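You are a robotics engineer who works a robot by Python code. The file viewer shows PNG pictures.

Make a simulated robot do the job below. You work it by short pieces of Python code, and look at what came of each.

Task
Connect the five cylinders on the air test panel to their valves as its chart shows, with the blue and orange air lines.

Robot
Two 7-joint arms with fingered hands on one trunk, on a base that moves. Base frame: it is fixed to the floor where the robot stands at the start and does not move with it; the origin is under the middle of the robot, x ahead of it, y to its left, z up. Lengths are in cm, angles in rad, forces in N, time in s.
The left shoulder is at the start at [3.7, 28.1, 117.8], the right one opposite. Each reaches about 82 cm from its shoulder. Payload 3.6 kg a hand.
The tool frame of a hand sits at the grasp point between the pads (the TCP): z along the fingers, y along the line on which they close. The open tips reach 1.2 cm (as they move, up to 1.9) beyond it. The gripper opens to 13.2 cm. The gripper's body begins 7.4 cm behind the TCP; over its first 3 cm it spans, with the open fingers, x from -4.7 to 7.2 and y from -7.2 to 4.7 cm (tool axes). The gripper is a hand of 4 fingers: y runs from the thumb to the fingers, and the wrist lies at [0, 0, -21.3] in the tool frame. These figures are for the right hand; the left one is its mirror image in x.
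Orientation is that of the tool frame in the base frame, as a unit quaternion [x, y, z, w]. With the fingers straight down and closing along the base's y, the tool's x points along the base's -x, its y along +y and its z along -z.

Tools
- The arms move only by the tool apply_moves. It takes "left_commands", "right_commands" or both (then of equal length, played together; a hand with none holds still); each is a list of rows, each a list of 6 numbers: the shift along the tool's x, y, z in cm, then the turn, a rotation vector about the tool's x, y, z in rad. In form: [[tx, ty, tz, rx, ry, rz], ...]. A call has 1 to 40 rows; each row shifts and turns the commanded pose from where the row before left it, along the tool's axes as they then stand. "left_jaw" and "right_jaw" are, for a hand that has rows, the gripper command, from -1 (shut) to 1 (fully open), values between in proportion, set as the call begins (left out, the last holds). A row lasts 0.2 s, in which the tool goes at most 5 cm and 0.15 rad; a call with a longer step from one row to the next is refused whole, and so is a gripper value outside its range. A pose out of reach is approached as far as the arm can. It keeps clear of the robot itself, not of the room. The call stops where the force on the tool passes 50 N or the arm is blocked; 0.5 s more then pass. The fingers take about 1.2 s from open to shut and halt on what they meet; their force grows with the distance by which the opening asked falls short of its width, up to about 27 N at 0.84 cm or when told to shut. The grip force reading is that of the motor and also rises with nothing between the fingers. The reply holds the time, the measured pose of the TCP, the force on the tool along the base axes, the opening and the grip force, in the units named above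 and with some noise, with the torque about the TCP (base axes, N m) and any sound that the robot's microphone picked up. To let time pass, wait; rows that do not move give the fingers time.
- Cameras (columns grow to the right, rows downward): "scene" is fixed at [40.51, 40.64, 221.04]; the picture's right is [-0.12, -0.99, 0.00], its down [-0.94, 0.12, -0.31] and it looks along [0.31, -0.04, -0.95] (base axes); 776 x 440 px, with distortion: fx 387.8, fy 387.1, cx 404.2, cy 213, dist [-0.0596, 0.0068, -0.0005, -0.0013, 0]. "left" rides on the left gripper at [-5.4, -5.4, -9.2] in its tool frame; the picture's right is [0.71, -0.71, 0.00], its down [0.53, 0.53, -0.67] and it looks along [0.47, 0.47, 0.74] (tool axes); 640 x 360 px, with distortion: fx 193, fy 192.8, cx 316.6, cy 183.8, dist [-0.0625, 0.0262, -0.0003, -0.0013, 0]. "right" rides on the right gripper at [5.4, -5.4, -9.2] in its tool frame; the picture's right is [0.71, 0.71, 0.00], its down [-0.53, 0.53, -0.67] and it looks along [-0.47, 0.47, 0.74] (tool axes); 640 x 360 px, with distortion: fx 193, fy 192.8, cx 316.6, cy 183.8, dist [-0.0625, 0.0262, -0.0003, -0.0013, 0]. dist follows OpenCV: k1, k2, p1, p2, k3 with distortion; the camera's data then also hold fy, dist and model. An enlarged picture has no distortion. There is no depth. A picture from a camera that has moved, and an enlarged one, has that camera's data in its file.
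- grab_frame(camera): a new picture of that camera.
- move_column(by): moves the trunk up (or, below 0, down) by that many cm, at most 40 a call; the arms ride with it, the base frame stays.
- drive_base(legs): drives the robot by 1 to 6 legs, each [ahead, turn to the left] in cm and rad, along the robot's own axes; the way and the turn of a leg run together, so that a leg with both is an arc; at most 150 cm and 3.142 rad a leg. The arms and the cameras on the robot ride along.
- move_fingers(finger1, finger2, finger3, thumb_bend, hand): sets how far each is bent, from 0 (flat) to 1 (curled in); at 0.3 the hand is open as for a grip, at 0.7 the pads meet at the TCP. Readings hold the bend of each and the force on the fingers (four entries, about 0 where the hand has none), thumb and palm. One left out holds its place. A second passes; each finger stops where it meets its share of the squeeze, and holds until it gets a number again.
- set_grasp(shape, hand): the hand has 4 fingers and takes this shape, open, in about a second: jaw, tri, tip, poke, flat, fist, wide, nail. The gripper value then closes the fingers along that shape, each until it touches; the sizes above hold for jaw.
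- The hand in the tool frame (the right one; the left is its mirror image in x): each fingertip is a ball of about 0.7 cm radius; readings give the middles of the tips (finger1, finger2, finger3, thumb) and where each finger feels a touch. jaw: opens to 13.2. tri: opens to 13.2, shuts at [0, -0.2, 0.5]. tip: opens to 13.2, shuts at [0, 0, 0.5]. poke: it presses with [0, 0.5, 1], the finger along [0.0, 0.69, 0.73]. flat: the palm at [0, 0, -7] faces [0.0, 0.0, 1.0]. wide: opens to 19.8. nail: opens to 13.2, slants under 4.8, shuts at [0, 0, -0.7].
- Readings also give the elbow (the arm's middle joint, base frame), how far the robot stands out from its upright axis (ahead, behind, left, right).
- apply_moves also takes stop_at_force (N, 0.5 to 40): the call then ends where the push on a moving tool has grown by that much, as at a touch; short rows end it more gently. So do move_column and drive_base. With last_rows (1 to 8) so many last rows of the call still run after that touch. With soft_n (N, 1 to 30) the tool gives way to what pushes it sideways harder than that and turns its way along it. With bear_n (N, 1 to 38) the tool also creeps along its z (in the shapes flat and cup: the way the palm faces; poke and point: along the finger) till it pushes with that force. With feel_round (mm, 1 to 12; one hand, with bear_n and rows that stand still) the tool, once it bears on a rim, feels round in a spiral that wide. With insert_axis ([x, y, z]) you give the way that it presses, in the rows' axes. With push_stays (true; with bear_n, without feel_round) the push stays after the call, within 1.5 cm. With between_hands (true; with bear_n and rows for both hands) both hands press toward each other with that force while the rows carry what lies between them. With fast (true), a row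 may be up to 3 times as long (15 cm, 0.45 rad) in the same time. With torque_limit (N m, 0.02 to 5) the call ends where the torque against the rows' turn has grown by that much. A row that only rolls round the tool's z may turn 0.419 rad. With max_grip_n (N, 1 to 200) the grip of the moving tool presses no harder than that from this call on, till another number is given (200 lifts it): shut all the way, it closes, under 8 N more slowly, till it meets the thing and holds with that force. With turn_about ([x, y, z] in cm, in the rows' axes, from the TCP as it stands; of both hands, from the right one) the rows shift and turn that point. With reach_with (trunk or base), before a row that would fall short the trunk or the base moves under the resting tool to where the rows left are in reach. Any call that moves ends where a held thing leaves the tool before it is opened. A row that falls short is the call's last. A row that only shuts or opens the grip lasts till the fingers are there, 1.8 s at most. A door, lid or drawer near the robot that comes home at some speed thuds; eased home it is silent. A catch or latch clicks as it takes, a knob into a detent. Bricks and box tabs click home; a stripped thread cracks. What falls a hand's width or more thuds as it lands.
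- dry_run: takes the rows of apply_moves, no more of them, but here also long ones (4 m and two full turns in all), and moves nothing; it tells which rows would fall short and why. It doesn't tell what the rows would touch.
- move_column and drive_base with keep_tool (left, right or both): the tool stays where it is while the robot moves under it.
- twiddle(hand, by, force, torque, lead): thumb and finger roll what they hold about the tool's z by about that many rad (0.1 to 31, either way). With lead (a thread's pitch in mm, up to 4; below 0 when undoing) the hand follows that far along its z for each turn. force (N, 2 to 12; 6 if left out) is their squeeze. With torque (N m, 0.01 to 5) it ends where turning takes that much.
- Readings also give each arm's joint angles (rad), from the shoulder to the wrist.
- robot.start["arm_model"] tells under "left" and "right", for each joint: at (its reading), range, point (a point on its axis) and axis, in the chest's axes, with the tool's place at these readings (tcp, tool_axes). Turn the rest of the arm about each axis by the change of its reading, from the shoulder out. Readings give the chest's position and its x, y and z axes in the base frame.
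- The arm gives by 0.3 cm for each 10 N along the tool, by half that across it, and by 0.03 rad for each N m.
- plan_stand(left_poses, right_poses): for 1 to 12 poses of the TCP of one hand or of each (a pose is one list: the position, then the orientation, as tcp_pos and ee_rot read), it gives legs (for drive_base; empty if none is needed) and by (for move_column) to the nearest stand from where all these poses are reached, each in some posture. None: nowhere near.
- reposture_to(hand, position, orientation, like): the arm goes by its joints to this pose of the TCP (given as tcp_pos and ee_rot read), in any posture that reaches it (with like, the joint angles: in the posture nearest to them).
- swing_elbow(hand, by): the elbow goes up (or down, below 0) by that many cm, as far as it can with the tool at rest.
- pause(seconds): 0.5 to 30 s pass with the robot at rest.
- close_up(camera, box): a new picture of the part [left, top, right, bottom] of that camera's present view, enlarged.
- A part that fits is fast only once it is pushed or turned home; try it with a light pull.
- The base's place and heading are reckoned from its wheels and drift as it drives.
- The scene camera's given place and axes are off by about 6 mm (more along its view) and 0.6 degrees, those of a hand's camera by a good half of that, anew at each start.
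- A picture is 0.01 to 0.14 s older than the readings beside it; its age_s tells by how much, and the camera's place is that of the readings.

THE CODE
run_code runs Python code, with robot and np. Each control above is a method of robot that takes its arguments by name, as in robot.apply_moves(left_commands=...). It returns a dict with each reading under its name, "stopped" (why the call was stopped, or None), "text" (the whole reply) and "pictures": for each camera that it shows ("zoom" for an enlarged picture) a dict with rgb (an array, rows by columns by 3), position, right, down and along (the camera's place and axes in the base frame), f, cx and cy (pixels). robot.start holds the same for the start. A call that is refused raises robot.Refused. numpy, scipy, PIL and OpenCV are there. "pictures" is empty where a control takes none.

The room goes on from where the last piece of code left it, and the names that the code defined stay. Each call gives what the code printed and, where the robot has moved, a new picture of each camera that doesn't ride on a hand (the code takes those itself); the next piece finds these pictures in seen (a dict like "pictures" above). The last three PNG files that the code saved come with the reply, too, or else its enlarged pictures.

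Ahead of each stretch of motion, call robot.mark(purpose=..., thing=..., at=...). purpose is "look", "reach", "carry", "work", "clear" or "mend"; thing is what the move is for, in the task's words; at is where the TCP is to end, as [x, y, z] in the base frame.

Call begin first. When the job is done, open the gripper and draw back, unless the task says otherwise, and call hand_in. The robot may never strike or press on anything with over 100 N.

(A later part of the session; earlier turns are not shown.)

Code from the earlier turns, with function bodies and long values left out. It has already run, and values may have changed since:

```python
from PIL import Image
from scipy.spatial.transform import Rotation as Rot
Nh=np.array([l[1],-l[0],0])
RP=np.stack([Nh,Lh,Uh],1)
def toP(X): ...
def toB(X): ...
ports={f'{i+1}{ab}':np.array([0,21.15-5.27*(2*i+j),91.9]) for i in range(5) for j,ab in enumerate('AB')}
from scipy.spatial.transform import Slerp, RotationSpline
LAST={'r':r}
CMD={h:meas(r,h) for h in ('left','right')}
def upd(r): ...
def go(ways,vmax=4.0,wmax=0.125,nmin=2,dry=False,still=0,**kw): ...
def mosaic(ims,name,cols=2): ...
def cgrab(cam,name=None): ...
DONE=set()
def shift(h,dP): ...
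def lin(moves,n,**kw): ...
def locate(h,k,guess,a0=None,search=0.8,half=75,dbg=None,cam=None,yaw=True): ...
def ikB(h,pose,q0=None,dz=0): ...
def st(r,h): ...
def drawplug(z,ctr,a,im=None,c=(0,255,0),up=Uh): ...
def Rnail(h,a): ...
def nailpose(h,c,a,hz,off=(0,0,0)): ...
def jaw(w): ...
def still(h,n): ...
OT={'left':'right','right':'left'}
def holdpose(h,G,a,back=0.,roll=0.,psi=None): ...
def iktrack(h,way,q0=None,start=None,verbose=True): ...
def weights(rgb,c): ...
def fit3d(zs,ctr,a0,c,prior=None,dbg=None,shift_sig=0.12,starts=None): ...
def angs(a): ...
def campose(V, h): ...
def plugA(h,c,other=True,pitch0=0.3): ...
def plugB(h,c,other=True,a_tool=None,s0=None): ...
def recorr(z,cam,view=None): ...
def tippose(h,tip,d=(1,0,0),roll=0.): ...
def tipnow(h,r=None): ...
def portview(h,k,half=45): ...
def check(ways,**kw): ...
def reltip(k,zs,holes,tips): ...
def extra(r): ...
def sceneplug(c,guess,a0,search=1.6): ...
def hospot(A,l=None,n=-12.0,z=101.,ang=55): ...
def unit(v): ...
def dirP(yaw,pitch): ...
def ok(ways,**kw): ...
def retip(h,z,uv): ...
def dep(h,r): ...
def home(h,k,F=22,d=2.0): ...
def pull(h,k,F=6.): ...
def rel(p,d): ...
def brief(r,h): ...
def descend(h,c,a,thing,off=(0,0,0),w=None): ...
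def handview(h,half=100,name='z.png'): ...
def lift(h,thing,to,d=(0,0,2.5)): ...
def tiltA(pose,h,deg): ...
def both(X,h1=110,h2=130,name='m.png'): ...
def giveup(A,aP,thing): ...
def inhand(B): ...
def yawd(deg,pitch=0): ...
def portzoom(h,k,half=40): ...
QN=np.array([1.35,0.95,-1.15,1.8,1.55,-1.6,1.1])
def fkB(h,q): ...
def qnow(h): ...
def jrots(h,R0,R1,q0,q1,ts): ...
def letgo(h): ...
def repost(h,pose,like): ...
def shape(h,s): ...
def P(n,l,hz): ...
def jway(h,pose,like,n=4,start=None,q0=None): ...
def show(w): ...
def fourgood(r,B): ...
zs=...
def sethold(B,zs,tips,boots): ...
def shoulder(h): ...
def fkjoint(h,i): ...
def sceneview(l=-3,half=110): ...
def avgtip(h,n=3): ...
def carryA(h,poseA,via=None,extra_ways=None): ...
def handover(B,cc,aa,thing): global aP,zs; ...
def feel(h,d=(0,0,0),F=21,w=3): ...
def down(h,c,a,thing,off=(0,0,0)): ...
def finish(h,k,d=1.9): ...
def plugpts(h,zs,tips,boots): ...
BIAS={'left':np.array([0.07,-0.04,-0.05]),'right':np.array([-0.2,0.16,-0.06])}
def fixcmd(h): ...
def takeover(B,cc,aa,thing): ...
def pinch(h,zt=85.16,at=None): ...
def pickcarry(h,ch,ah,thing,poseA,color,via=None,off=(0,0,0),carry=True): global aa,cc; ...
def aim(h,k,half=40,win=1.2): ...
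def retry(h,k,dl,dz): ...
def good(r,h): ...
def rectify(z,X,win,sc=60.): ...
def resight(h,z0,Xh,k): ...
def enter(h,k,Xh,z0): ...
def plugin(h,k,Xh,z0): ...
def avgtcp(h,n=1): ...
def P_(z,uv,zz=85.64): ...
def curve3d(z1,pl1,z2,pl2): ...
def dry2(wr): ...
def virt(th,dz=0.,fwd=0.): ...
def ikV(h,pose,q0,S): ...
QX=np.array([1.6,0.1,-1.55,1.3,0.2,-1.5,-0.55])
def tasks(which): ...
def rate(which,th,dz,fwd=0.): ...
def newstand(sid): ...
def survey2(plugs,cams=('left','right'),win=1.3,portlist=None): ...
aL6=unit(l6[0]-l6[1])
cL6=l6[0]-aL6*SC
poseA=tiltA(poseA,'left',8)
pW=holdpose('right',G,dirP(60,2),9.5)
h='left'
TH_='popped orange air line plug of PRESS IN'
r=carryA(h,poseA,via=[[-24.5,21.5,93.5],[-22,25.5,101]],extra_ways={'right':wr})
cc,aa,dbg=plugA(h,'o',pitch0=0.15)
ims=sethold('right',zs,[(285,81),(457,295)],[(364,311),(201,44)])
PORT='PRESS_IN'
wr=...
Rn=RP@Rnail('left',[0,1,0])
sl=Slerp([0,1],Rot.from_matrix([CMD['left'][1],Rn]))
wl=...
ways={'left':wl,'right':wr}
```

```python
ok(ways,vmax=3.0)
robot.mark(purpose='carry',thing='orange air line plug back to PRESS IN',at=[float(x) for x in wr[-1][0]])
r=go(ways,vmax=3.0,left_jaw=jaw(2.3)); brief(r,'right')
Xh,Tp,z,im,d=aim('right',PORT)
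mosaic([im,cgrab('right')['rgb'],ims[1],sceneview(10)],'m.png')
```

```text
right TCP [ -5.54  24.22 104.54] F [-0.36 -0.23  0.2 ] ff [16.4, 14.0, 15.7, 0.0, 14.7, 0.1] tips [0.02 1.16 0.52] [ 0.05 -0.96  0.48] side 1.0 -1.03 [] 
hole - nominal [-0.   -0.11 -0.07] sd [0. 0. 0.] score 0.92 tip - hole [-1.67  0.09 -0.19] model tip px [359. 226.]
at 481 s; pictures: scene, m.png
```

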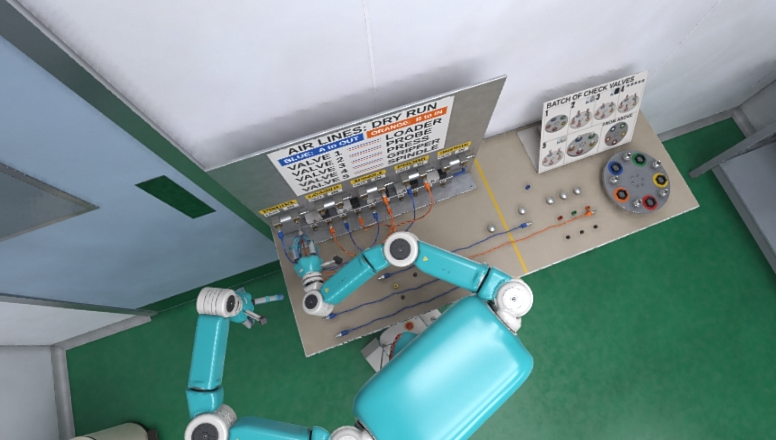

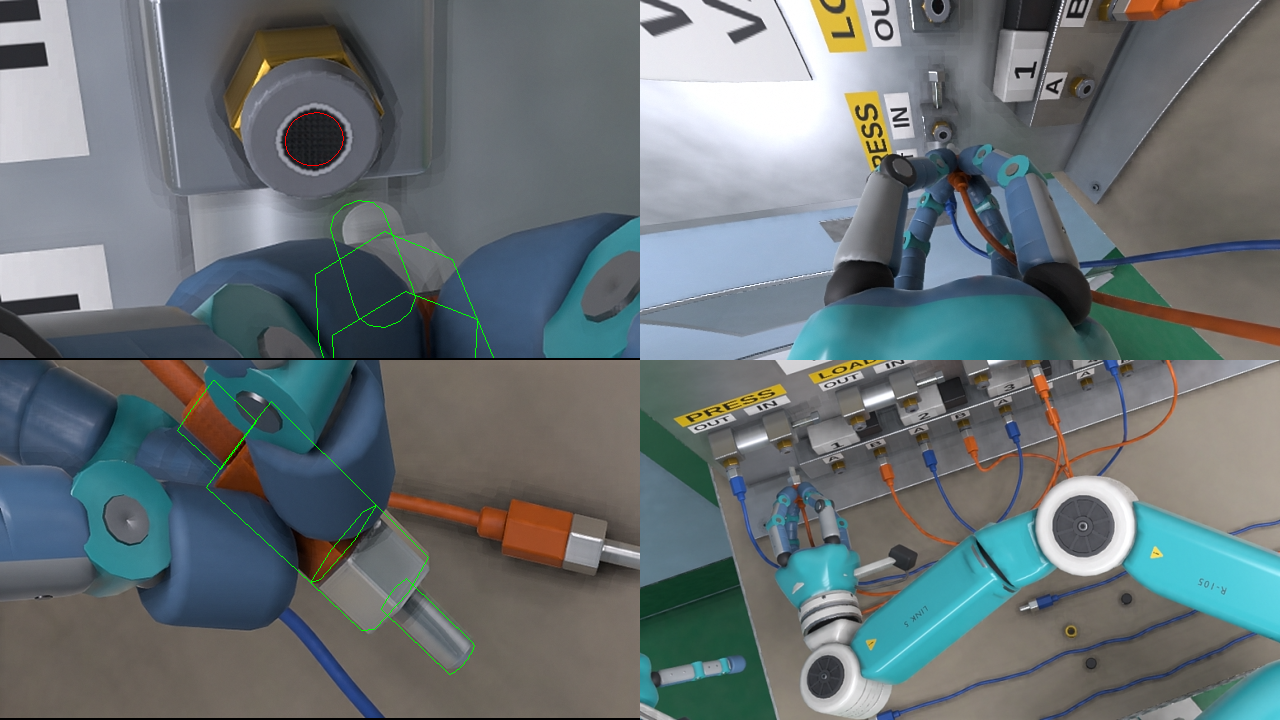

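```python
Tp=retip('right',z,(370,227))
done,ims=plugin('right',PORT,Xh,z); mosaic(ims,'m.png')
```

```text
tip moved by [-0.02  0.01 -0.11]
tip-mouth [-0.71 -0.03  0.02] F [ 0.24  0.15 -0.1 ] stop None []
resight [ 0.   -0.03  0.07] score 0.98 err [-0.68 -0.08 -0.01]
tip-mouth [0.13 0.26 0.08] F [-2.46 -0.88 -0.3 ] stop stopped in row 6 (right hand): the force on the tool changed by as much as was asked; the commanded pose now lies on the row's line, as far along as the tool got []
at 484 s; pictures: scene, m.png
```

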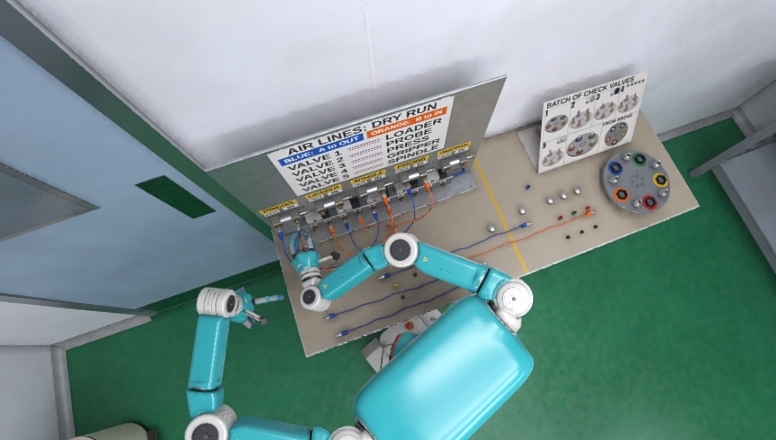

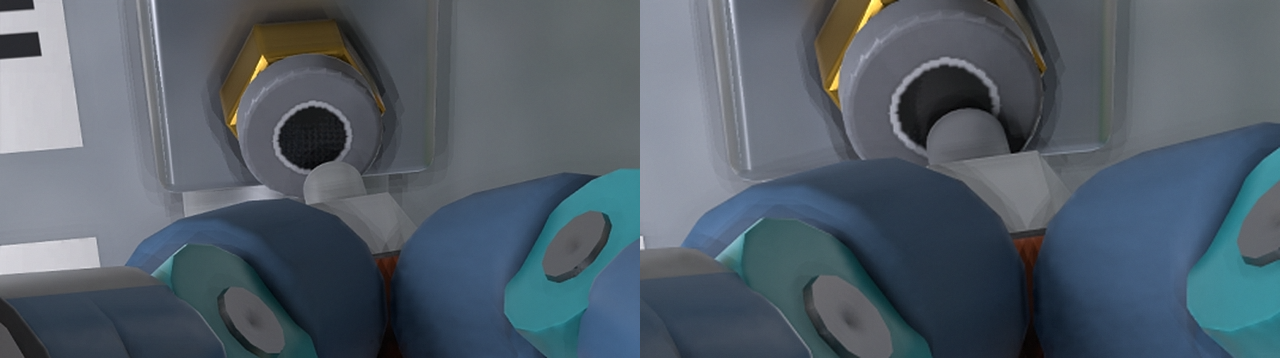

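```python
done,ims=retry('right',PORT,-0.27,0.15); mosaic(ims,'m.png')
```

```text
tip-mouth [ 0.24 -0.18  0.16] F [0.07 0.29 0.3 ] stop None []
tip-mouth [ 0.94 -0.01  0.19] F [-8.05 -1.14 -0.3 ] stop None []
tip-mouth [1.65 0.03 0.15] F [-19.84  -3.39  -2.3 ] stop None ['heard: snap']
tip-mouth [ 1.36 -0.1   0.18] F [ 1.11  1.29 -1.  ] stop None []
NOT DONE ['1B', '2A', '2B', '3A', '3B', 'PRESS_OUT', 'PROBE_IN', 'PROBE_OUT', 'SPINDLE_IN']
at 489 s; pictures: scene, m.png
```

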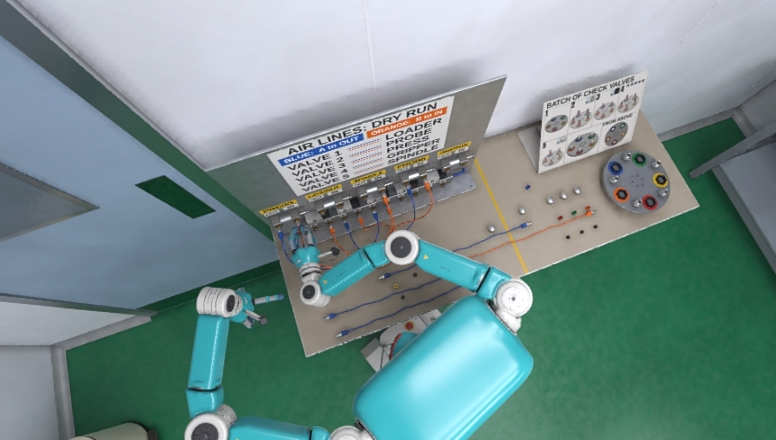

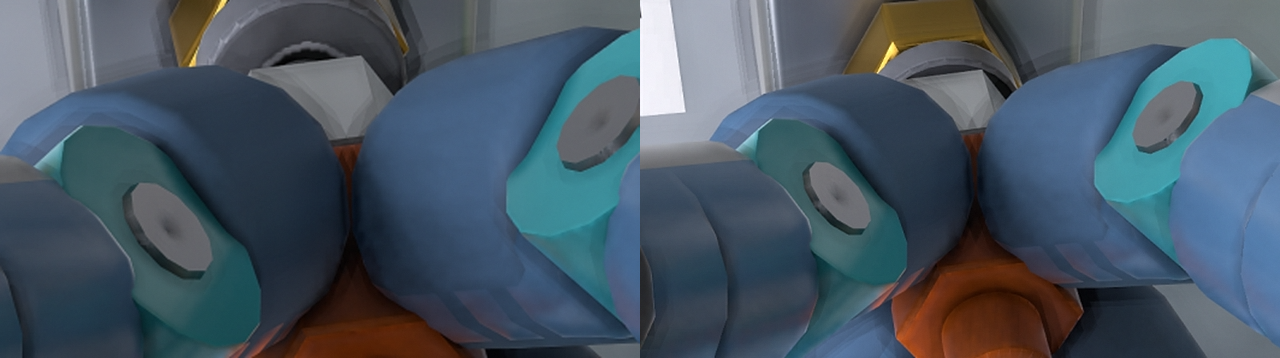

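```python
def topup(h,k,F):
    d=min(0.6,(7-F)*0.08); rows=[[float(x) for x in np.r_[CMD[h][1].T@(-Nh*d),0,0,0]]]+[[0.]*6]*2
    r=upd(robot.apply_moves(**{h+'_commands':rows})); CMD[h]=shift(h,[-d,0,0]); T=dep(h,r); return T,(np.array(r[h+'_contact_force'])@RP)[0]
def finish(h,k,d=1.9):
    done=False; snap,T=home(h,k,d=d)
    if snap:
        T,F=pull(h,k)
        if F<4: T,F=topup(h,k,F)
        done=F>3.5 and T[0]>0.9
    if done: DONE.add(k)
    print('DONE' if done else 'NOT DONE',sorted(DONE)); return done
T,F=topup('right',PORT,1.1)
if F>3.5 and T[0]>0.9: DONE.add(PORT)
BIAS['right']=np.array([-0.08,0.07,0.03]); print(sorted(DONE))
```

```text
tip-mouth [ 1.37 -0.23  0.2 ] F [10.24  3.11 -0.7 ] stop None []
['1B', '2A', '2B', '3A', '3B', 'PRESS_IN', 'PRESS_OUT', 'PROBE_IN', 'PROBE_OUT', 'SPINDLE_IN']
at 489 s; pictures: scene
```

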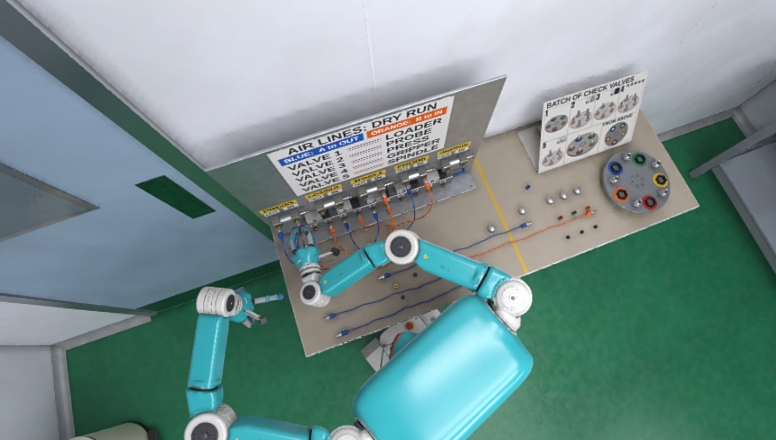

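```python
h='right'; base=shift(h,[0.65,0,0]); sl=Slerp([0,1],Rot.from_matrix([base[1],pW[1]]))
pP=(toB([-15,8,111]),sl(0.55).as_matrix())
wr=[rel(base,[-2.6,0,1.4]),(toB([-9,21.5,110]),sl(0.15).as_matrix()),(toB([-13,12,111.5]),sl(0.42).as_matrix()),pP]; iktrack(h,wr)
pH=nailpose('left',cL6+[0.2,0,0],[-0.2,0.98,0],6.5,off=(-0.5,1,0)); cur=CMD['left']
wl=[cur,rel(cur,[-1,-2,-3]),(toB([-23,33,95]),pH[1]),pH]; iktrack('left',wl)
ways={'left':wl,'right':wr}; ok(ways,vmax=3.0)
robot.mark(purpose='clear',thing='orange air line plug in PRESS IN',at=[float(x) for x in pP[0]])
def letgo(h,d=0.5): return lin({h:[d,0,0]},3,**{h+'_jaw':jaw(3.8)})
r=letgo(h,0.65); brief(r,h)
r=go(ways,vmax=3.0); brief(r,'right'); brief(r,'left')
res=locate('left',6,cL6,a0=aL6,search=0.8); print(res)
mosaic([cgrab('left')['rgb'],sceneview(10)],'m.png')
```

```text
right err 0.00 min|q6| 1.80 [ 1.68 -0.02 -1.53  1.17  0.34 -1.8  -0.47] elbow [-21.22  -3.33 116.97]
right err 0.01 min|q6| 1.86 [ 1.72  0.18 -1.48  1.59  0.37 -1.89 -0.49] elbow [-17.81  -7.36 120.34]
right err 0.00 min|q6| 1.88 [ 1.69  0.55 -1.45  2.25  0.37 -1.88 -0.49] elbow [-13.18 -17.98 122.9 ]
right err 0.00 min|q6| 1.81 [ 1.66  0.72 -1.47  2.48  0.33 -1.81 -0.5 ] elbow [-12.4  -23.03 123.26]
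left err 0.00 min|q6| 1.70 [ 1.5   1.11 -1.16  1.57  1.72 -1.7   0.43] elbow [-48.12  53.2  123.07]
left err 0.00 min|q6| 1.64 [ 1.45  1.11 -1.17  1.68  1.7  -1.64  0.51] elbow [-48.43  53.56 121.85]
left err 0.00 min|q6| 1.52 [ 1.37  0.96 -1.25  1.85  1.56 -1.52  1.01] elbow [-45.01  51.73 117.88]
left err 0.00 min|q6| 1.49 [ 1.37  0.73 -1.3   1.83  1.48 -1.49  1.2 ] elbow [-40.08  47.25 115.32]
right TCP [ -2.69  24.07 104.8 ] F [-0.2   0.46  0.4 ] ff [0.1, 0.1, 0.0, 0.1, 0.0, 0.0] tips [-0.04  2.61  0.48] [ 0.03 -2.52  0.53] side 2.4 -2.38 [] 
right TCP [-14.97   7.92 110.96] F [0.22 0.05 0.4 ] ff [0.1, 0.0, 0.1, 0.0, 0.0, 0.0] tips [-0.04  2.61  0.48] [-0.01 -2.59  0.61] side 2.47 -2.58 [] 
left TCP [-21.86  24.51  91.36] F [-0.06 -0.7   0.2 ] ff [0.0, 0.0, 0.0, 0.2, 0.0, 0.1] tips [ 0.03  1.88 -0.66] [-0.04 -1.9  -0.68] side -9.64 9.6 [] 
(array([-21.5 ,  22.52,  85.64]), array([-0.21,  0.98,  0.  ]), 0.98)
at 493 s; pictures: scene, m.png
```

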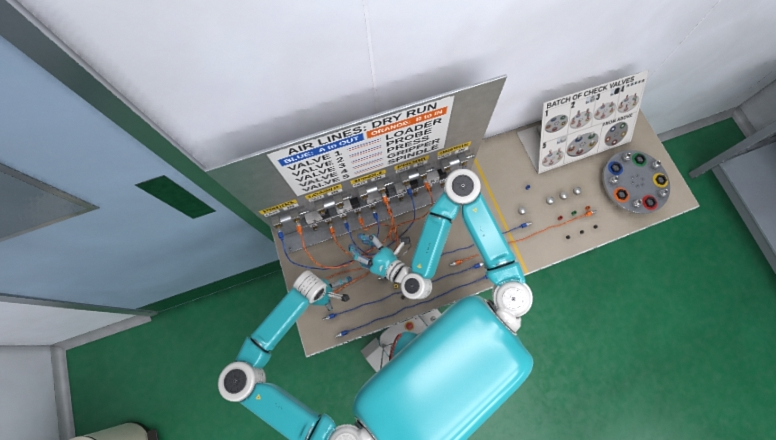

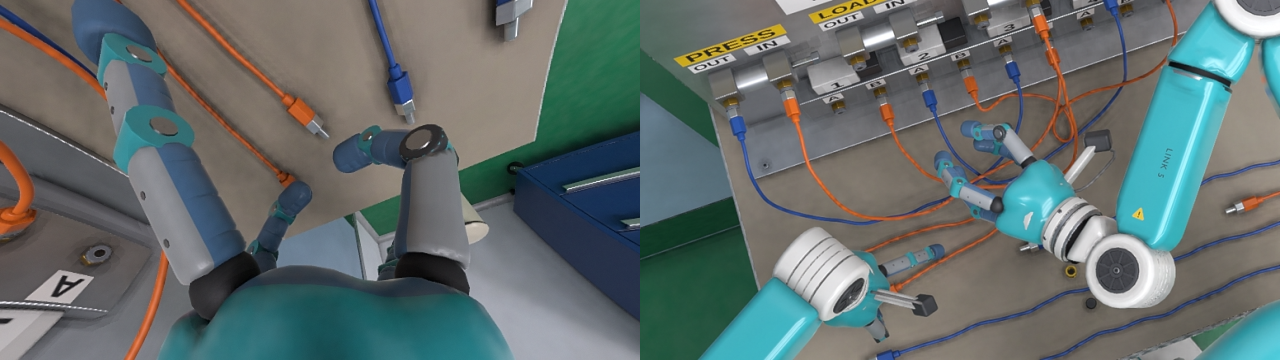

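```python
h='left'; TH_='left plug of the orange air line in 1B'; ch,ah,_=res
robot.mark(purpose='reach',thing=TH_,at=[float(x) for x in nailpose(h,ch,ah,0.4)[0]])
r=go({h:[nailpose(h,ch,ah,3.5),nailpose(h,ch,ah,1.8)]},vmax=1.6)
res=locate(h,6,ch,a0=ah,search=0.4); print(res); ch,ah,_=res
def pickcarry(h,ch,ah,thing,poseA,color,via=None,off=(0,0,0),extra_ways=None,view=-3):
    global cc,aa
    r=down(h,ch,ah,thing,off); ims=[handview(h,name=None)['rgb']]; done=False
    if max(r[h+'_finger forces'])<1.5:
        r=pinch(h,at=toP(nailpose(h,ch,ah,0,off)[0])); ims.append(handview(h,name=None)['rgb'])
        if good(r,h):
            r=lift(h,thing,poseA); ims.append(handview(h,name=None)['rgb'])
            if good(r,h):
                r=carryA(h,poseA,via=via,extra_ways=extra_ways); cc,aa,dbg=plugA(h,color,pitch0=0.2); ims=dbg+[cgrab(OT[h])['rgb'],sceneview(view)]; done=True
    mosaic(ims,'m.png'); return done
sl=Slerp([0,1],Rot.from_matrix([CMD['right'][1],pW[1]]))
wr=[CMD['right'],(toB([-18.5,12,110]),sl(0.5).as_matrix()),pW]; iktrack('right',wr)
pickcarry(h,ch,ah,TH_,poseA,'o',via=[[-22,25,93.5],[-21,26.5,100.5]],extra_ways={'right':wr},view=10)
```

```text
(array([-21.29,  22.58,  85.64]), array([-0.21,  0.98,  0.  ]), 0.99)
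right err 0.00 min|q6| 1.80 [ 1.66  0.72 -1.46  2.48  0.34 -1.8  -0.5 ] elbow [-12.56 -23.21 123.21]
right err 0.00 min|q6| 1.58 [ 1.66  0.7  -1.47  2.47  0.31 -1.58 -0.56] elbow [-12.59 -22.58 123.  ]
right err 0.00 min|q6| 1.43 [ 1.63  0.57 -1.51  2.42  0.23 -1.43 -0.59] elbow [-12.91 -18.9  120.91]
left TCP [-21.37  23.87  85.15] F [-0.02 -0.1   0.5 ] ff [0.0, 0.1, 0.0, 0.1, 0.0, 0.0] tips [ 0.03  1.88 -0.66] [-0.04 -1.9  -0.68] side -9.64 9.6 [] 
tcp [-21.52  23.71  85.15] move [-0.04  0.12  0.01]
left TCP [-21.34  23.88  85.33] F [ 0.08 -0.53  2.3 ] ff [0.1, 4.7, 1.1, 0.0, 4.7, 0.0] tips [-0.02  1.01 -0.64] [-0.05 -1.16 -0.65] side -9.23 8.9 [] 
[None, [-0.02, 0.67, -0.48], [8.95, -0.07, 0.16], [-0.01, -0.83, -0.41]]
left TCP [-21.46  23.78  87.62] F [-0.37  0.19  0.4 ] ff [0.0, 4.4, 0.1, 0.1, 4.4, 0.1] tips [-0.02  1.01 -0.64] [-0.05 -1.16 -0.65] side -8.18 8.78 [] 
[None, [0.09, 0.66, -0.52], None, [0.0, -0.8, -0.38]]
left TCP [-18.87  25.95 102.75] F [0.59 0.79 0.5 ] ff [0.1, 4.6, 0.0, 0.0, 4.7, 0.0] tips [ 0.    1.02 -0.65] [ 0.01 -1.12 -0.79] side -8.16 8.78 [] 
A-held: centre [-19.61  24.93 103.02] yaw/pitch [61.43  0.51] q 5.21 shift [0.04 0.07] pinch at s=2.01
at 501 s; pictures: scene, m.png
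```

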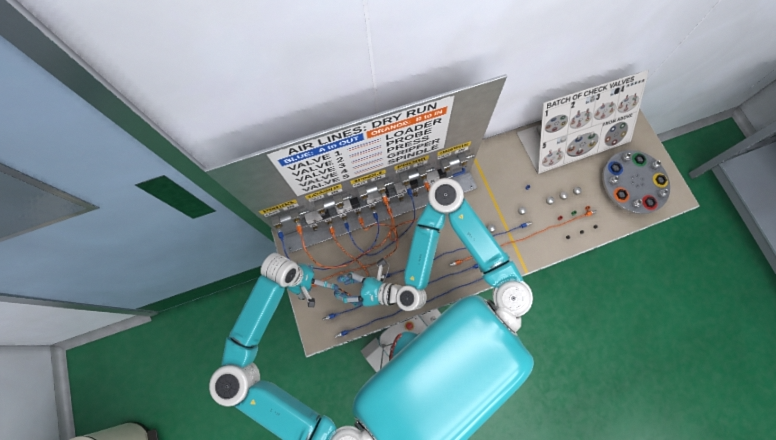

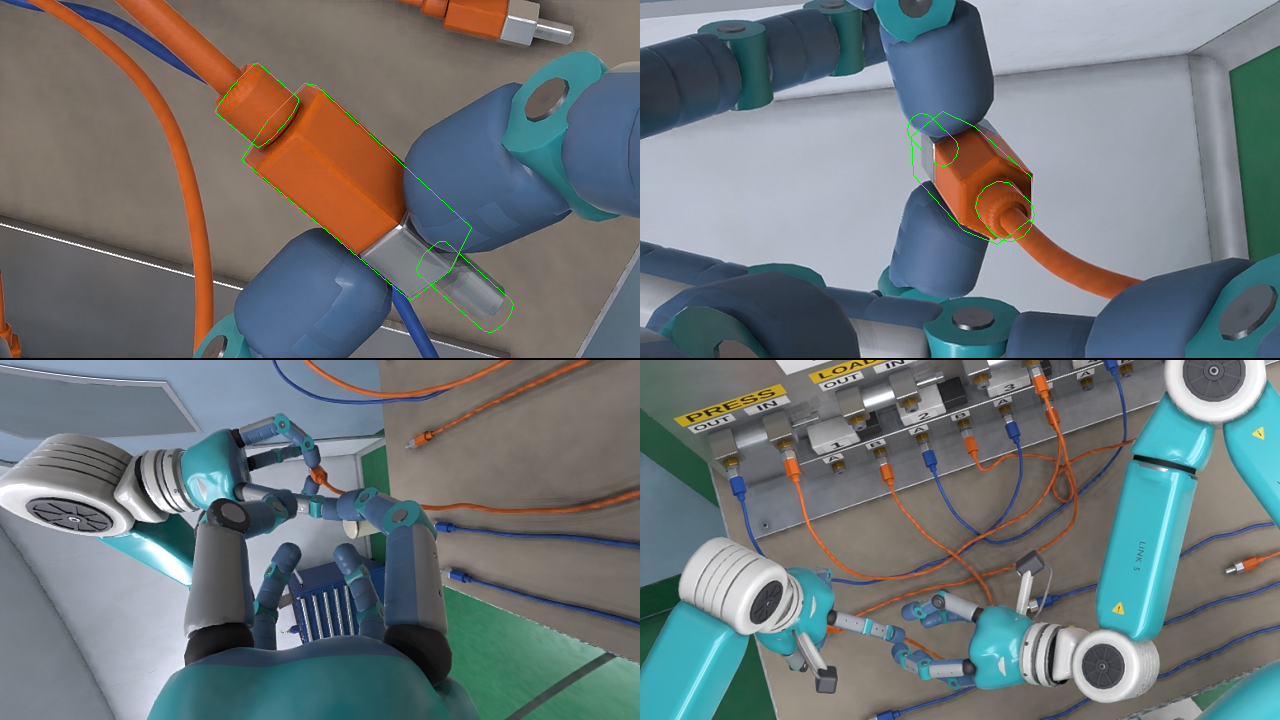

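```python
handover('right',cc,RP@dirP(61,3),TH_)
Image.fromarray(sceneview(10)).save('z.png')
```

```text
pre-grasp error [ 0.26 -0.21 -0.11]
right TCP [-20.05  24.25 103.17] F [-0.41 -1.34  0.3 ] ff [0.0, 0.1, 0.1, 0.1, 0.0, 0.1] tips [-0.03  2.42  0.57] [-0.02 -2.31  0.48] side 2.34 -2.36 [] 
left TCP [-18.87  25.96 102.79] F [-0.98  0.63 -0.7 ] ff [0.0, 4.7, 0.1, 0.0, 5.0, 0.0] tips [ 0.    1.02 -0.65] [ 0.01 -1.12 -0.79] side -8.16 8.65 [] 
right TCP [-20.06  24.24 103.16] F [ 1.37 -0.72  0.8 ] ff [11.8, 11.0, 9.3, 0.0, 12.7, 0.2] tips [-0.07  1.13  0.51] [ 0.09 -1.05  0.59] side 1.19 -1.05 [] 
left TCP [-18.91  25.98 102.74] F [-1.8   1.54 -0.7 ] ff [0.0, 4.6, 0.0, 0.0, 5.5, 0.0] tips [ 0.    1.02 -0.65] [ 0.04 -1.18 -0.63] side -8.16 8.74 [] 
[[1.19, -0.01, 0.59], [-0.07, 1.13, 0.51], [-1.05, 0.01, 0.56], [0.09, -1.05, 0.59]]
right TCP [-20.03  24.35 103.09] F [0.42 0.93 0.2 ] ff [11.7, 11.8, 9.8, 0.0, 12.0, 0.0] tips [-0.03  1.13  0.6 ] [-0.01 -1.07  0.6 ] side 1.19 -1.05 [] 
left TCP [-16.94  29.3  109.74] F [-0.07 -0.29 -0.2 ] ff [0.0, 0.1, 0.0, 0.0, 0.1, 0.0] tips [ 0.05  1.88 -0.67] [-0.02 -1.99 -0.74] side -9.07 9.29 []
at 508 s; pictures: scene, m.png, z.png
```

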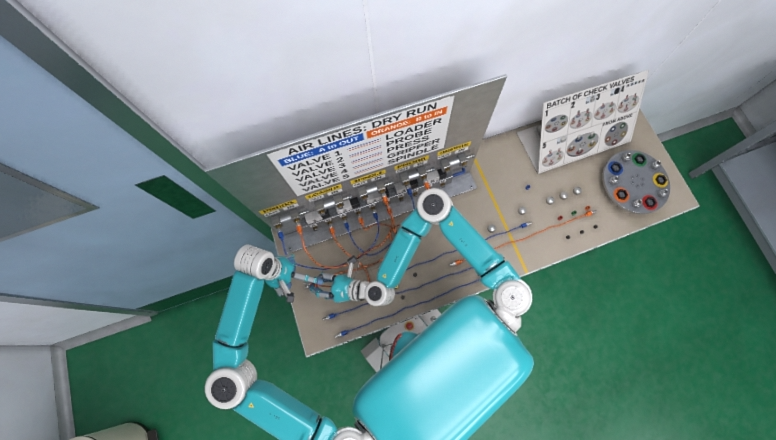

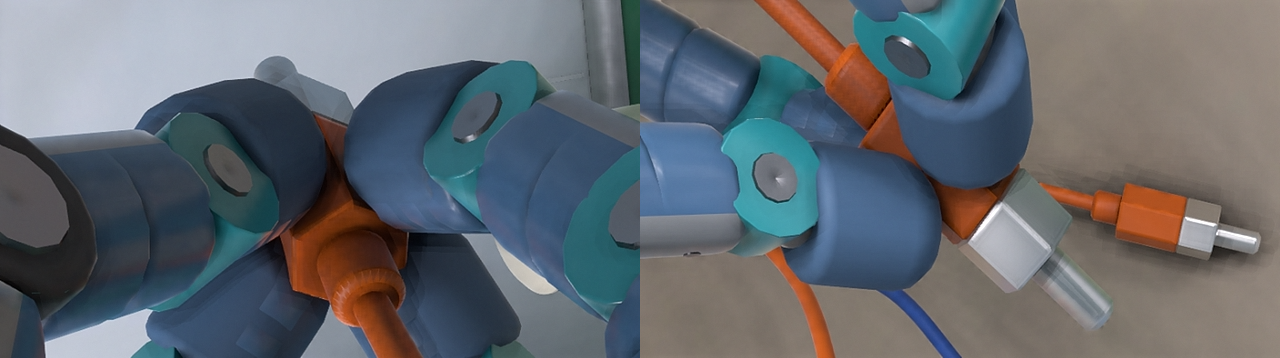

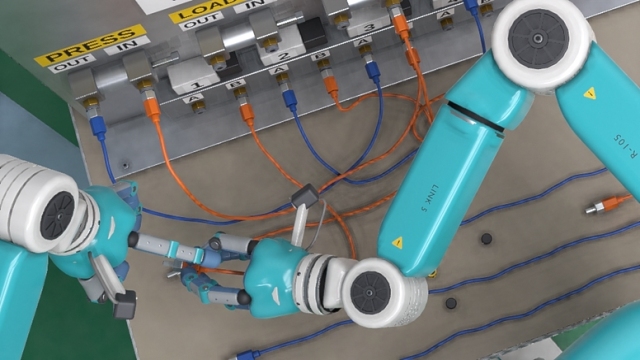

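```python
ims=sethold('right',zs,[(275,76),(460,319)],[(369,297),(202,62)])
PORT='LOADER_IN'
wr=[tippose('right',[-14.5,20,105.5],yawd(45,-5)),tippose('right',[-7.5,12,106],yawd(18,-3)),tippose('right',ports[PORT]+[-4.3,0.2,0.4],yawd(3,0)),tippose('right',ports[PORT]+[-2,0,0])]
iktrack('right',wr)
c5=np.array([-15.95,28.3,85.64]); pH=nailpose('left',c5,[-0.06,1,0],8,off=(-4.5,1.5,0)); sl=Slerp([0,1],Rot.from_matrix([CMD['left'][1],pH[1]]))
wl=[(toB([-18,32,109.5]),sl(0.15).as_matrix()),(toB([-20,32.5,103]),sl(0.7).as_matrix()),(toB(toP(pH[0])+[0,0.3,3]),pH[1]),pH]
ways={'left':wl,'right':wr}; ok(ways,vmax=3.0); ok({'left':wl+[pH],'right':wr+[tippose('right',ports[PORT]+[2.5,0,0])]})
robot.mark(purpose='carry',thing='orange air line plug to LOADER IN',at=[float(x) for x in wr[-1][0]])
r=go(ways,vmax=3.0,left_jaw=jaw(2.3)); brief(r,'right')
Xh,Tp,z,im,d=aim('right',PORT)
mosaic([im,cgrab('right')['rgb'],cgrab('left')['rgb'],sceneview(10)],'m.png')
```

```text
tip [-18.16  27.75 102.52] yaw/pitch [61.58 -5.04] tool tip [-0.6  -0.52  3.94] a [-0.18 -0.16  0.97] shift [-0.01  0.12  0.09] res 1.1
right err 0.00 min|q6| 1.31 [ 1.6   0.53 -1.51  2.24  0.25 -1.55 -0.56] elbow [-13.08 -17.97 119.7 ]
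right err 0.00 min|q6| 1.66 [ 1.57  0.5  -1.49  2.16  0.32 -1.95 -0.44] elbow [-13.16 -17.52 118.57]
right err 0.02 min|q6| 2.00 [ 1.72  0.39 -1.67  1.95  0.52 -2.01 -0.17] elbow [-14.86 -13.29 122.01]
right err 0.00 min|q6| 1.97 [ 1.71  0.4  -1.68  1.86  0.53 -1.97 -0.19] elbow [-14.77 -13.4  121.65]
right TCP [ -5.83  10.03 104.66] F [-0.6   0.96 -0.1 ] ff [11.9, 11.8, 10.4, 0.0, 11.9, 0.0] tips [-0.03  1.13  0.6 ] [-0.01 -1.07  0.6 ] side 1.11 -1.05 [] 
hole - nominal [ 0.   -0.13 -0.01] sd [0. 0. 0.] score 0.83 tip - hole [-1.84 -0.09 -0.07] model tip px [352. 211.]
at 511 s; pictures: scene, m.png
```

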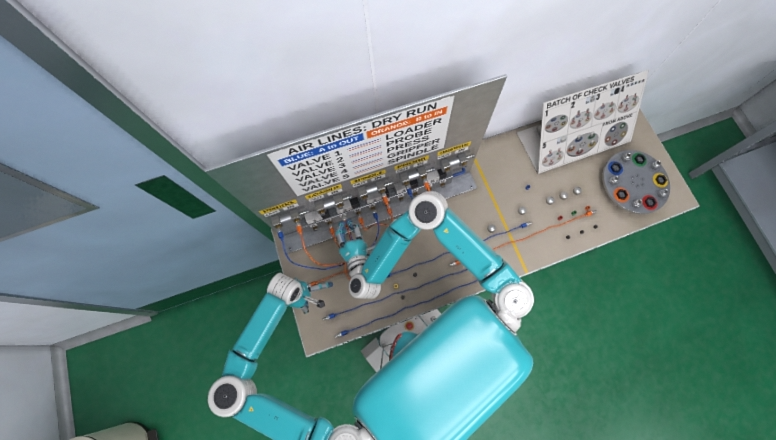

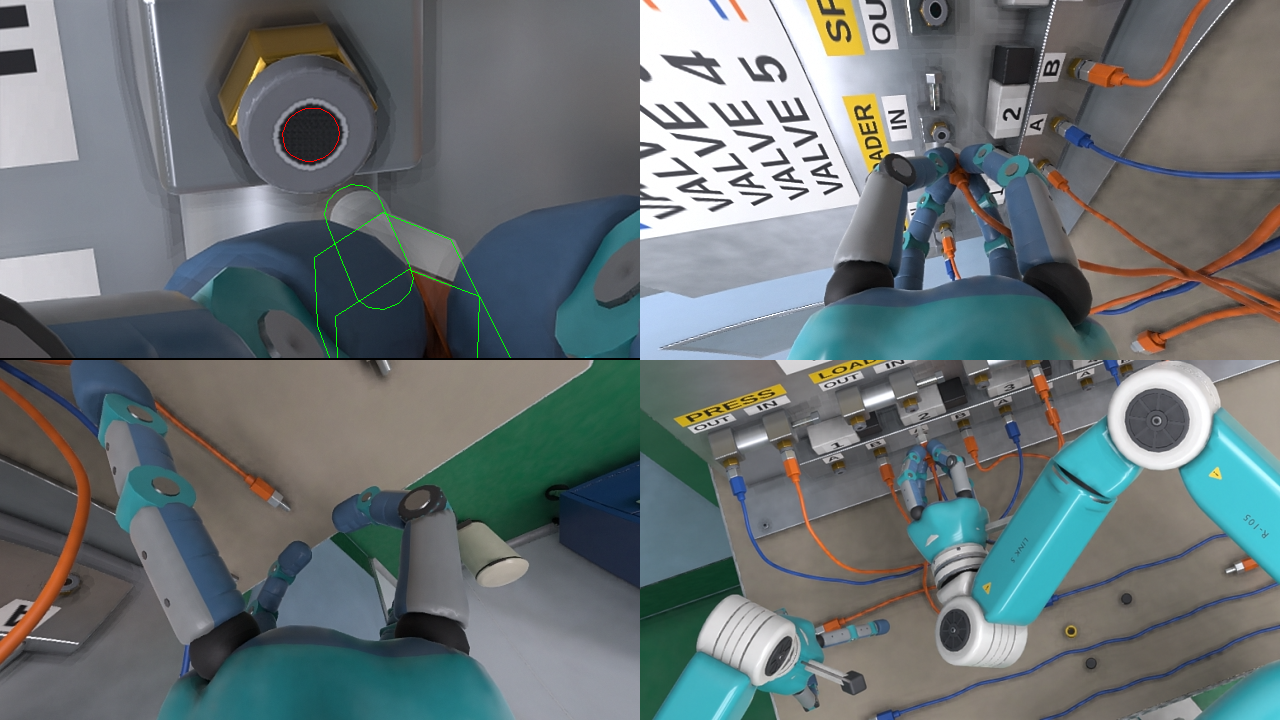

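```python
Tp=retip('right',z,(358,213))
done,ims=plugin('right',PORT,Xh,z); mosaic(ims,'m.png')
res=locate('left',5,c5,a0=[-0.06,1,0],search=1.2); print(res)
```

```text
tip moved by [-0.02  0.02 -0.05]
tip-mouth [-0.67 -0.04 -0.03] F [ 0.04  0.61 -0.2 ] stop None []
resight [0.   0.02 0.03] score 0.97 err [-0.68 -0.14  0.07]
tip-mouth [ 0.8   0.26 -0.11] F [-7.3  -1.01 -0.3 ] stop None []
tip-mouth [1.48 0.26 0.  ] F [-21.34  -3.66  -1.2 ] stop None ['heard: snap']
tip-mouth [1.24 0.22 0.07] F [ 5.12  0.89 -1.8 ] stop None []
DONE ['1B', '2A', '2B', '3A', '3B', 'LOADER_IN', 'PRESS_IN', 'PRESS_OUT', 'PROBE_IN', 'PROBE_OUT', 'SPINDLE_IN']
(array([-16.1 ,  28.01,  85.64]), array([-0.07,  1.  ,  0.  ]), 0.98)
at 516 s; pictures: scene, m.png
```

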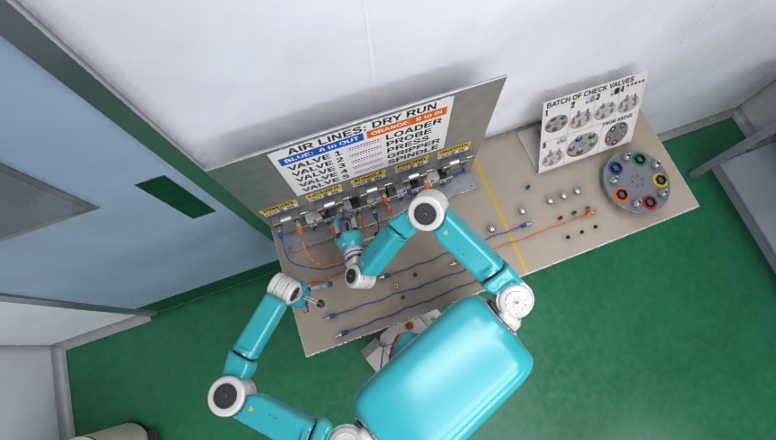

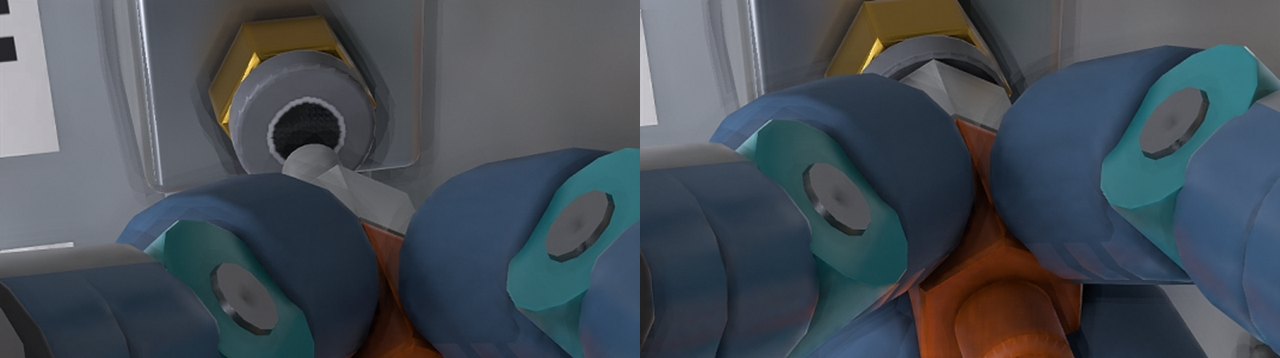

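```python
def tasks(which):
    T=[]
    def ins(h,k): T.extend([(h+' '+k+' in',h,tippose(h,ports[k]+[2.4,0,0]),QX),(h+' '+k+' out',h,tippose(h,ports[k]+[-4.5,0,1]),QX)])
    def pk(h,name,c,a): T.append((h+' pick '+name,h,nailpose(h,c,a,0.3),QN)); T.append((h+' hover '+name,h,nailpose(h,c,a,7),QN))
    if which=='M':
        for k in ('LOADER_OUT','5B','5A'): ins('right',k)
        ins('left','1A'); ins('left','SPINDLE_OUT'); pk('left','L5',[-16,28.3,0],[0,1,0]); pk('left','L9',[-28.7,25,0],[0,1,0]); pk('left','L10',[-35.4,23,0],[0,1,0]); pk('right','R9',[-29.7,-27.9,0],[0,-1,0]); pk('right','R10',[-34.4,-30,0],[0,-1,0])
    else:
        for k in ('GRIPPER_IN','GRIPPER_OUT'): ins('right',k)
        for k in ('4A','4B'): ins('left',k)
        pk('left','L7',[-22,2.8,0],[0,1,0]); pk('left','L8',[-26.2,-22,0],[0,1,0])
        pk('right','R7',[-22,-50.4,0],[0,-1,0]); pk('right','R8',[-27,-55,0],[0,-1,0])
    return T
hd=LAST['r']['robot x, y, heading'][2]-np.arctan2(Nh[1],Nh[0]); print('heading to panel',hd,'axis',toP(np.r_[LAST['r']['robot x, y, heading'][:2],0]))
for th,dz,fw in ((0.12,6,0),(0.16,9,0),(0.16,12,0),(0.2,12,0),(0.16,5,-3),(0.2,5,-4),(0.24,3,-6)): rate('M',th-hd,dz,fw)
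```

```text
heading to panel 0.3674827334660805 axis [-57.66  -1.16   0.  ]
M -0.24748273346608052 6 0 : ['right LOADER_OUT in(e0.0 q2 -0.11 q4 1.07)', 'right LOADER_OUT out(e0.0 q2 -0.13 q4 1.30)', 'left hover L10(e0.2 q2 0.81 q4 2.51)', 'right pick R9(e0.0 q2 1.33 q4 2.44)', 'right hover R9(e0.6 q2 0.90 q4 2.51)', 'right pick R10(e0.4 q2 0.60 q4 2.51)', 'right hover R10(e3.4 q2 0.91 q4 2.51)']
M -0.2074827334660805 9 0 : ['right LOADER_OUT in(e0.0 q2 -0.10 q4 1.07)', 'right LOADER_OUT out(e0.0 q2 -0.12 q4 1.30)', 'left hover L10(e0.0 q2 1.08 q4 2.46)', 'right hover R9(e0.2 q2 0.81 q4 2.51)', 'right pick R10(e0.0 q2 1.37 q4 2.51)', 'right hover R10(e2.8 q2 0.78 q4 2.51)']
M -0.2074827334660805 12 0 : ['right LOADER_OUT in(e0.0 q2 -0.14 q4 0.98)', 'right LOADER_OUT out(e0.0 q2 -0.14 q4 1.23)', 'right hover R9(e0.0 q2 1.38 q4 2.49)', 'right hover R10(e1.3 q2 0.62 q4 2.51)']
M -0.1674827334660805 12 0 : ['right LOADER_OUT in(e0.0 q2 -0.09 q4 1.05)', 'right LOADER_OUT out(e0.0 q2 -0.11 q4 1.28)', 'right hover R9(e0.0 q2 1.31 q4 2.51)', 'right pick R10(e0.0 q2 1.36 q4 2.44)', 'right hover R10(e1.9 q2 0.59 q4 2.51)']
M -0.2074827334660805 5 -3 : ['right LOADER_OUT in(e0.0 q2 -0.08 q4 1.00)', 'right LOADER_OUT out(e0.0 q2 -0.09 q4 1.26)', 'right hover R9(e0.0 q2 1.36 q4 2.51)', 'right pick R10(e0.0 q2 1.03 q4 2.51)', 'right hover R10(e2.5 q2 0.94 q4 2.51)']
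M -0.1674827334660805 5 -4 : ['right LOADER_OUT in(e0.0 q2 -0.03 q4 1.01)', 'right LOADER_OUT out(e0.0 q2 -0.03 q4 1.27)', 'right hover R9(e0.0 q2 1.36 q4 2.51)', 'right pick R10(e0.0 q2 0.95 q4 2.51)', 'right hover R10(e2.6 q2 0.94 q4 2.51)']
M -0.12748273346608052 3 -6 : ['right LOADER_OUT in(e0.0 q2 0.02 q4 1.00)', 'right LOADER_OUT out(e0.0 q2 0.02 q4 1.26)', 'right hover R9(e0.0 q2 1.47 q4 2.51)', 'right pick R10(e0.4 q2 0.76 q4 2.51)', 'right hover R10(e2.5 q2 1.00 q4 2.51)']
at 516 s; pictures: none, as the robot has not moved
```

```python
def tasks(which):
    T=[]
    def ins(h,k): T.extend([(h+' '+k+' in',h,tippose(h,ports[k]+[2.4,0,0]),QX),(h+' '+k+' out',h,tippose(h,ports[k]+[-8,0,1]),QX)])
    def pk(h,name,c,a): T.append((h+' pick '+name,h,nailpose(h,c,a,0.3),QN)); T.append((h+' hover '+name,h,nailpose(h,c,a,6),QN))
    if which=='M':
        ins('right','LOADER_OUT'); pk('left','L10',[-35.4,23,0],[0,1,0])
    else:
        for k in ('GRIPPER_IN','GRIPPER_OUT','5A','5B'): ins('right',k)
        for k in ('4A','4B','SPINDLE_OUT','1A'): ins('left',k)
        pk('left','L5',[-16,28.3,0],[0,1,0]); pk('left','L9',[-28.7,25,0],[0,1,0]); pk('left','L7',[-22,2.8,0],[0,1,0]); pk('left','L8',[-26.2,-22,0],[0,1,0])
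        pk('right','R7',[-22,-50.4,0],[0,-1,0]); pk('right','R8',[-27,-55,0],[0,-1,0]); pk('right','R9',[-29.7,-27.9,0],[0,-1,0]); pk('right','R10',[-34.4,-30,0],[0,-1,0])
    return T
for th,dz,fw in ((-0.3,12,0),(-0.4,8,0),(-0.4,12,0),(-0.5,12,0),(-0.4,12,-3),(-0.5,12,-3)): print(th,end=' '); rate('R',th-hd,dz,fw)
rate('M',0,12); rate('M',0.08,12)
```

```text
-0.3 R -0.6674827334660804 12 0 : ['left 4B in(e0.0 q2 0.00 q4 1.00)', 'left 4B out(e0.0 q2 -0.01 q4 1.29)', 'left hover L9(e0.0 q2 1.33 q4 2.51)', 'left pick L8(e0.0 q2 -0.03 q4 1.17)', 'left hover L8(e0.0 q2 0.03 q4 1.31)']
-0.4 R -0.7674827334660805 8 0 : ['left 4A out(e0.0 q2 -0.03 q4 1.71)', 'left 4B out(e0.0 q2 -0.03 q4 1.51)', 'left pick L9(e0.0 q2 1.30 q4 2.51)', 'left hover L9(e2.7 q2 1.11 q4 2.51)']
-0.4 R -0.7674827334660805 12 0 : ['left 4A out(e0.0 q2 -0.01 q4 1.59)', 'left 4B out(e0.0 q2 -0.00 q4 1.38)', 'left hover L9(e0.7 q2 0.76 q4 2.51)']
-0.5 R -0.8674827334660805 12 0 : ['left 4A out(e0.0 q2 0.01 q4 1.67)', 'left 4B out(e0.0 q2 0.00 q4 1.47)', 'left SPINDLE_OUT out(e0.0 q2 0.04 q4 2.36)', 'left pick L9(e0.0 q2 1.56 q4 2.46)', 'left hover L9(e1.6 q2 1.03 q4 2.51)']
-0.4 R -0.7674827334660805 12 -3 : ['left hover L9(e0.0 q2 1.48 q4 2.50)']
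-0.5 R -0.8674827334660805 12 -3 : ['right 5A in(e0.0 q2 -0.01 q4 0.77)', 'left 4B out(e0.0 q2 0.05 q4 1.39)', 'left hover L9(e0.5 q2 0.92 q4 2.51)', 'right pick R7(e0.0 q2 0.48 q4 0.67)']
M 0 12 0.0 : ['right LOADER_OUT out(e0.0 q2 -0.08 q4 1.51)']
M 0.08 12 0.0 : ['right LOADER_OUT out(e0.0 q2 -0.04 q4 1.59)']
at 516 s; pictures: none, as the robot has not moved
```

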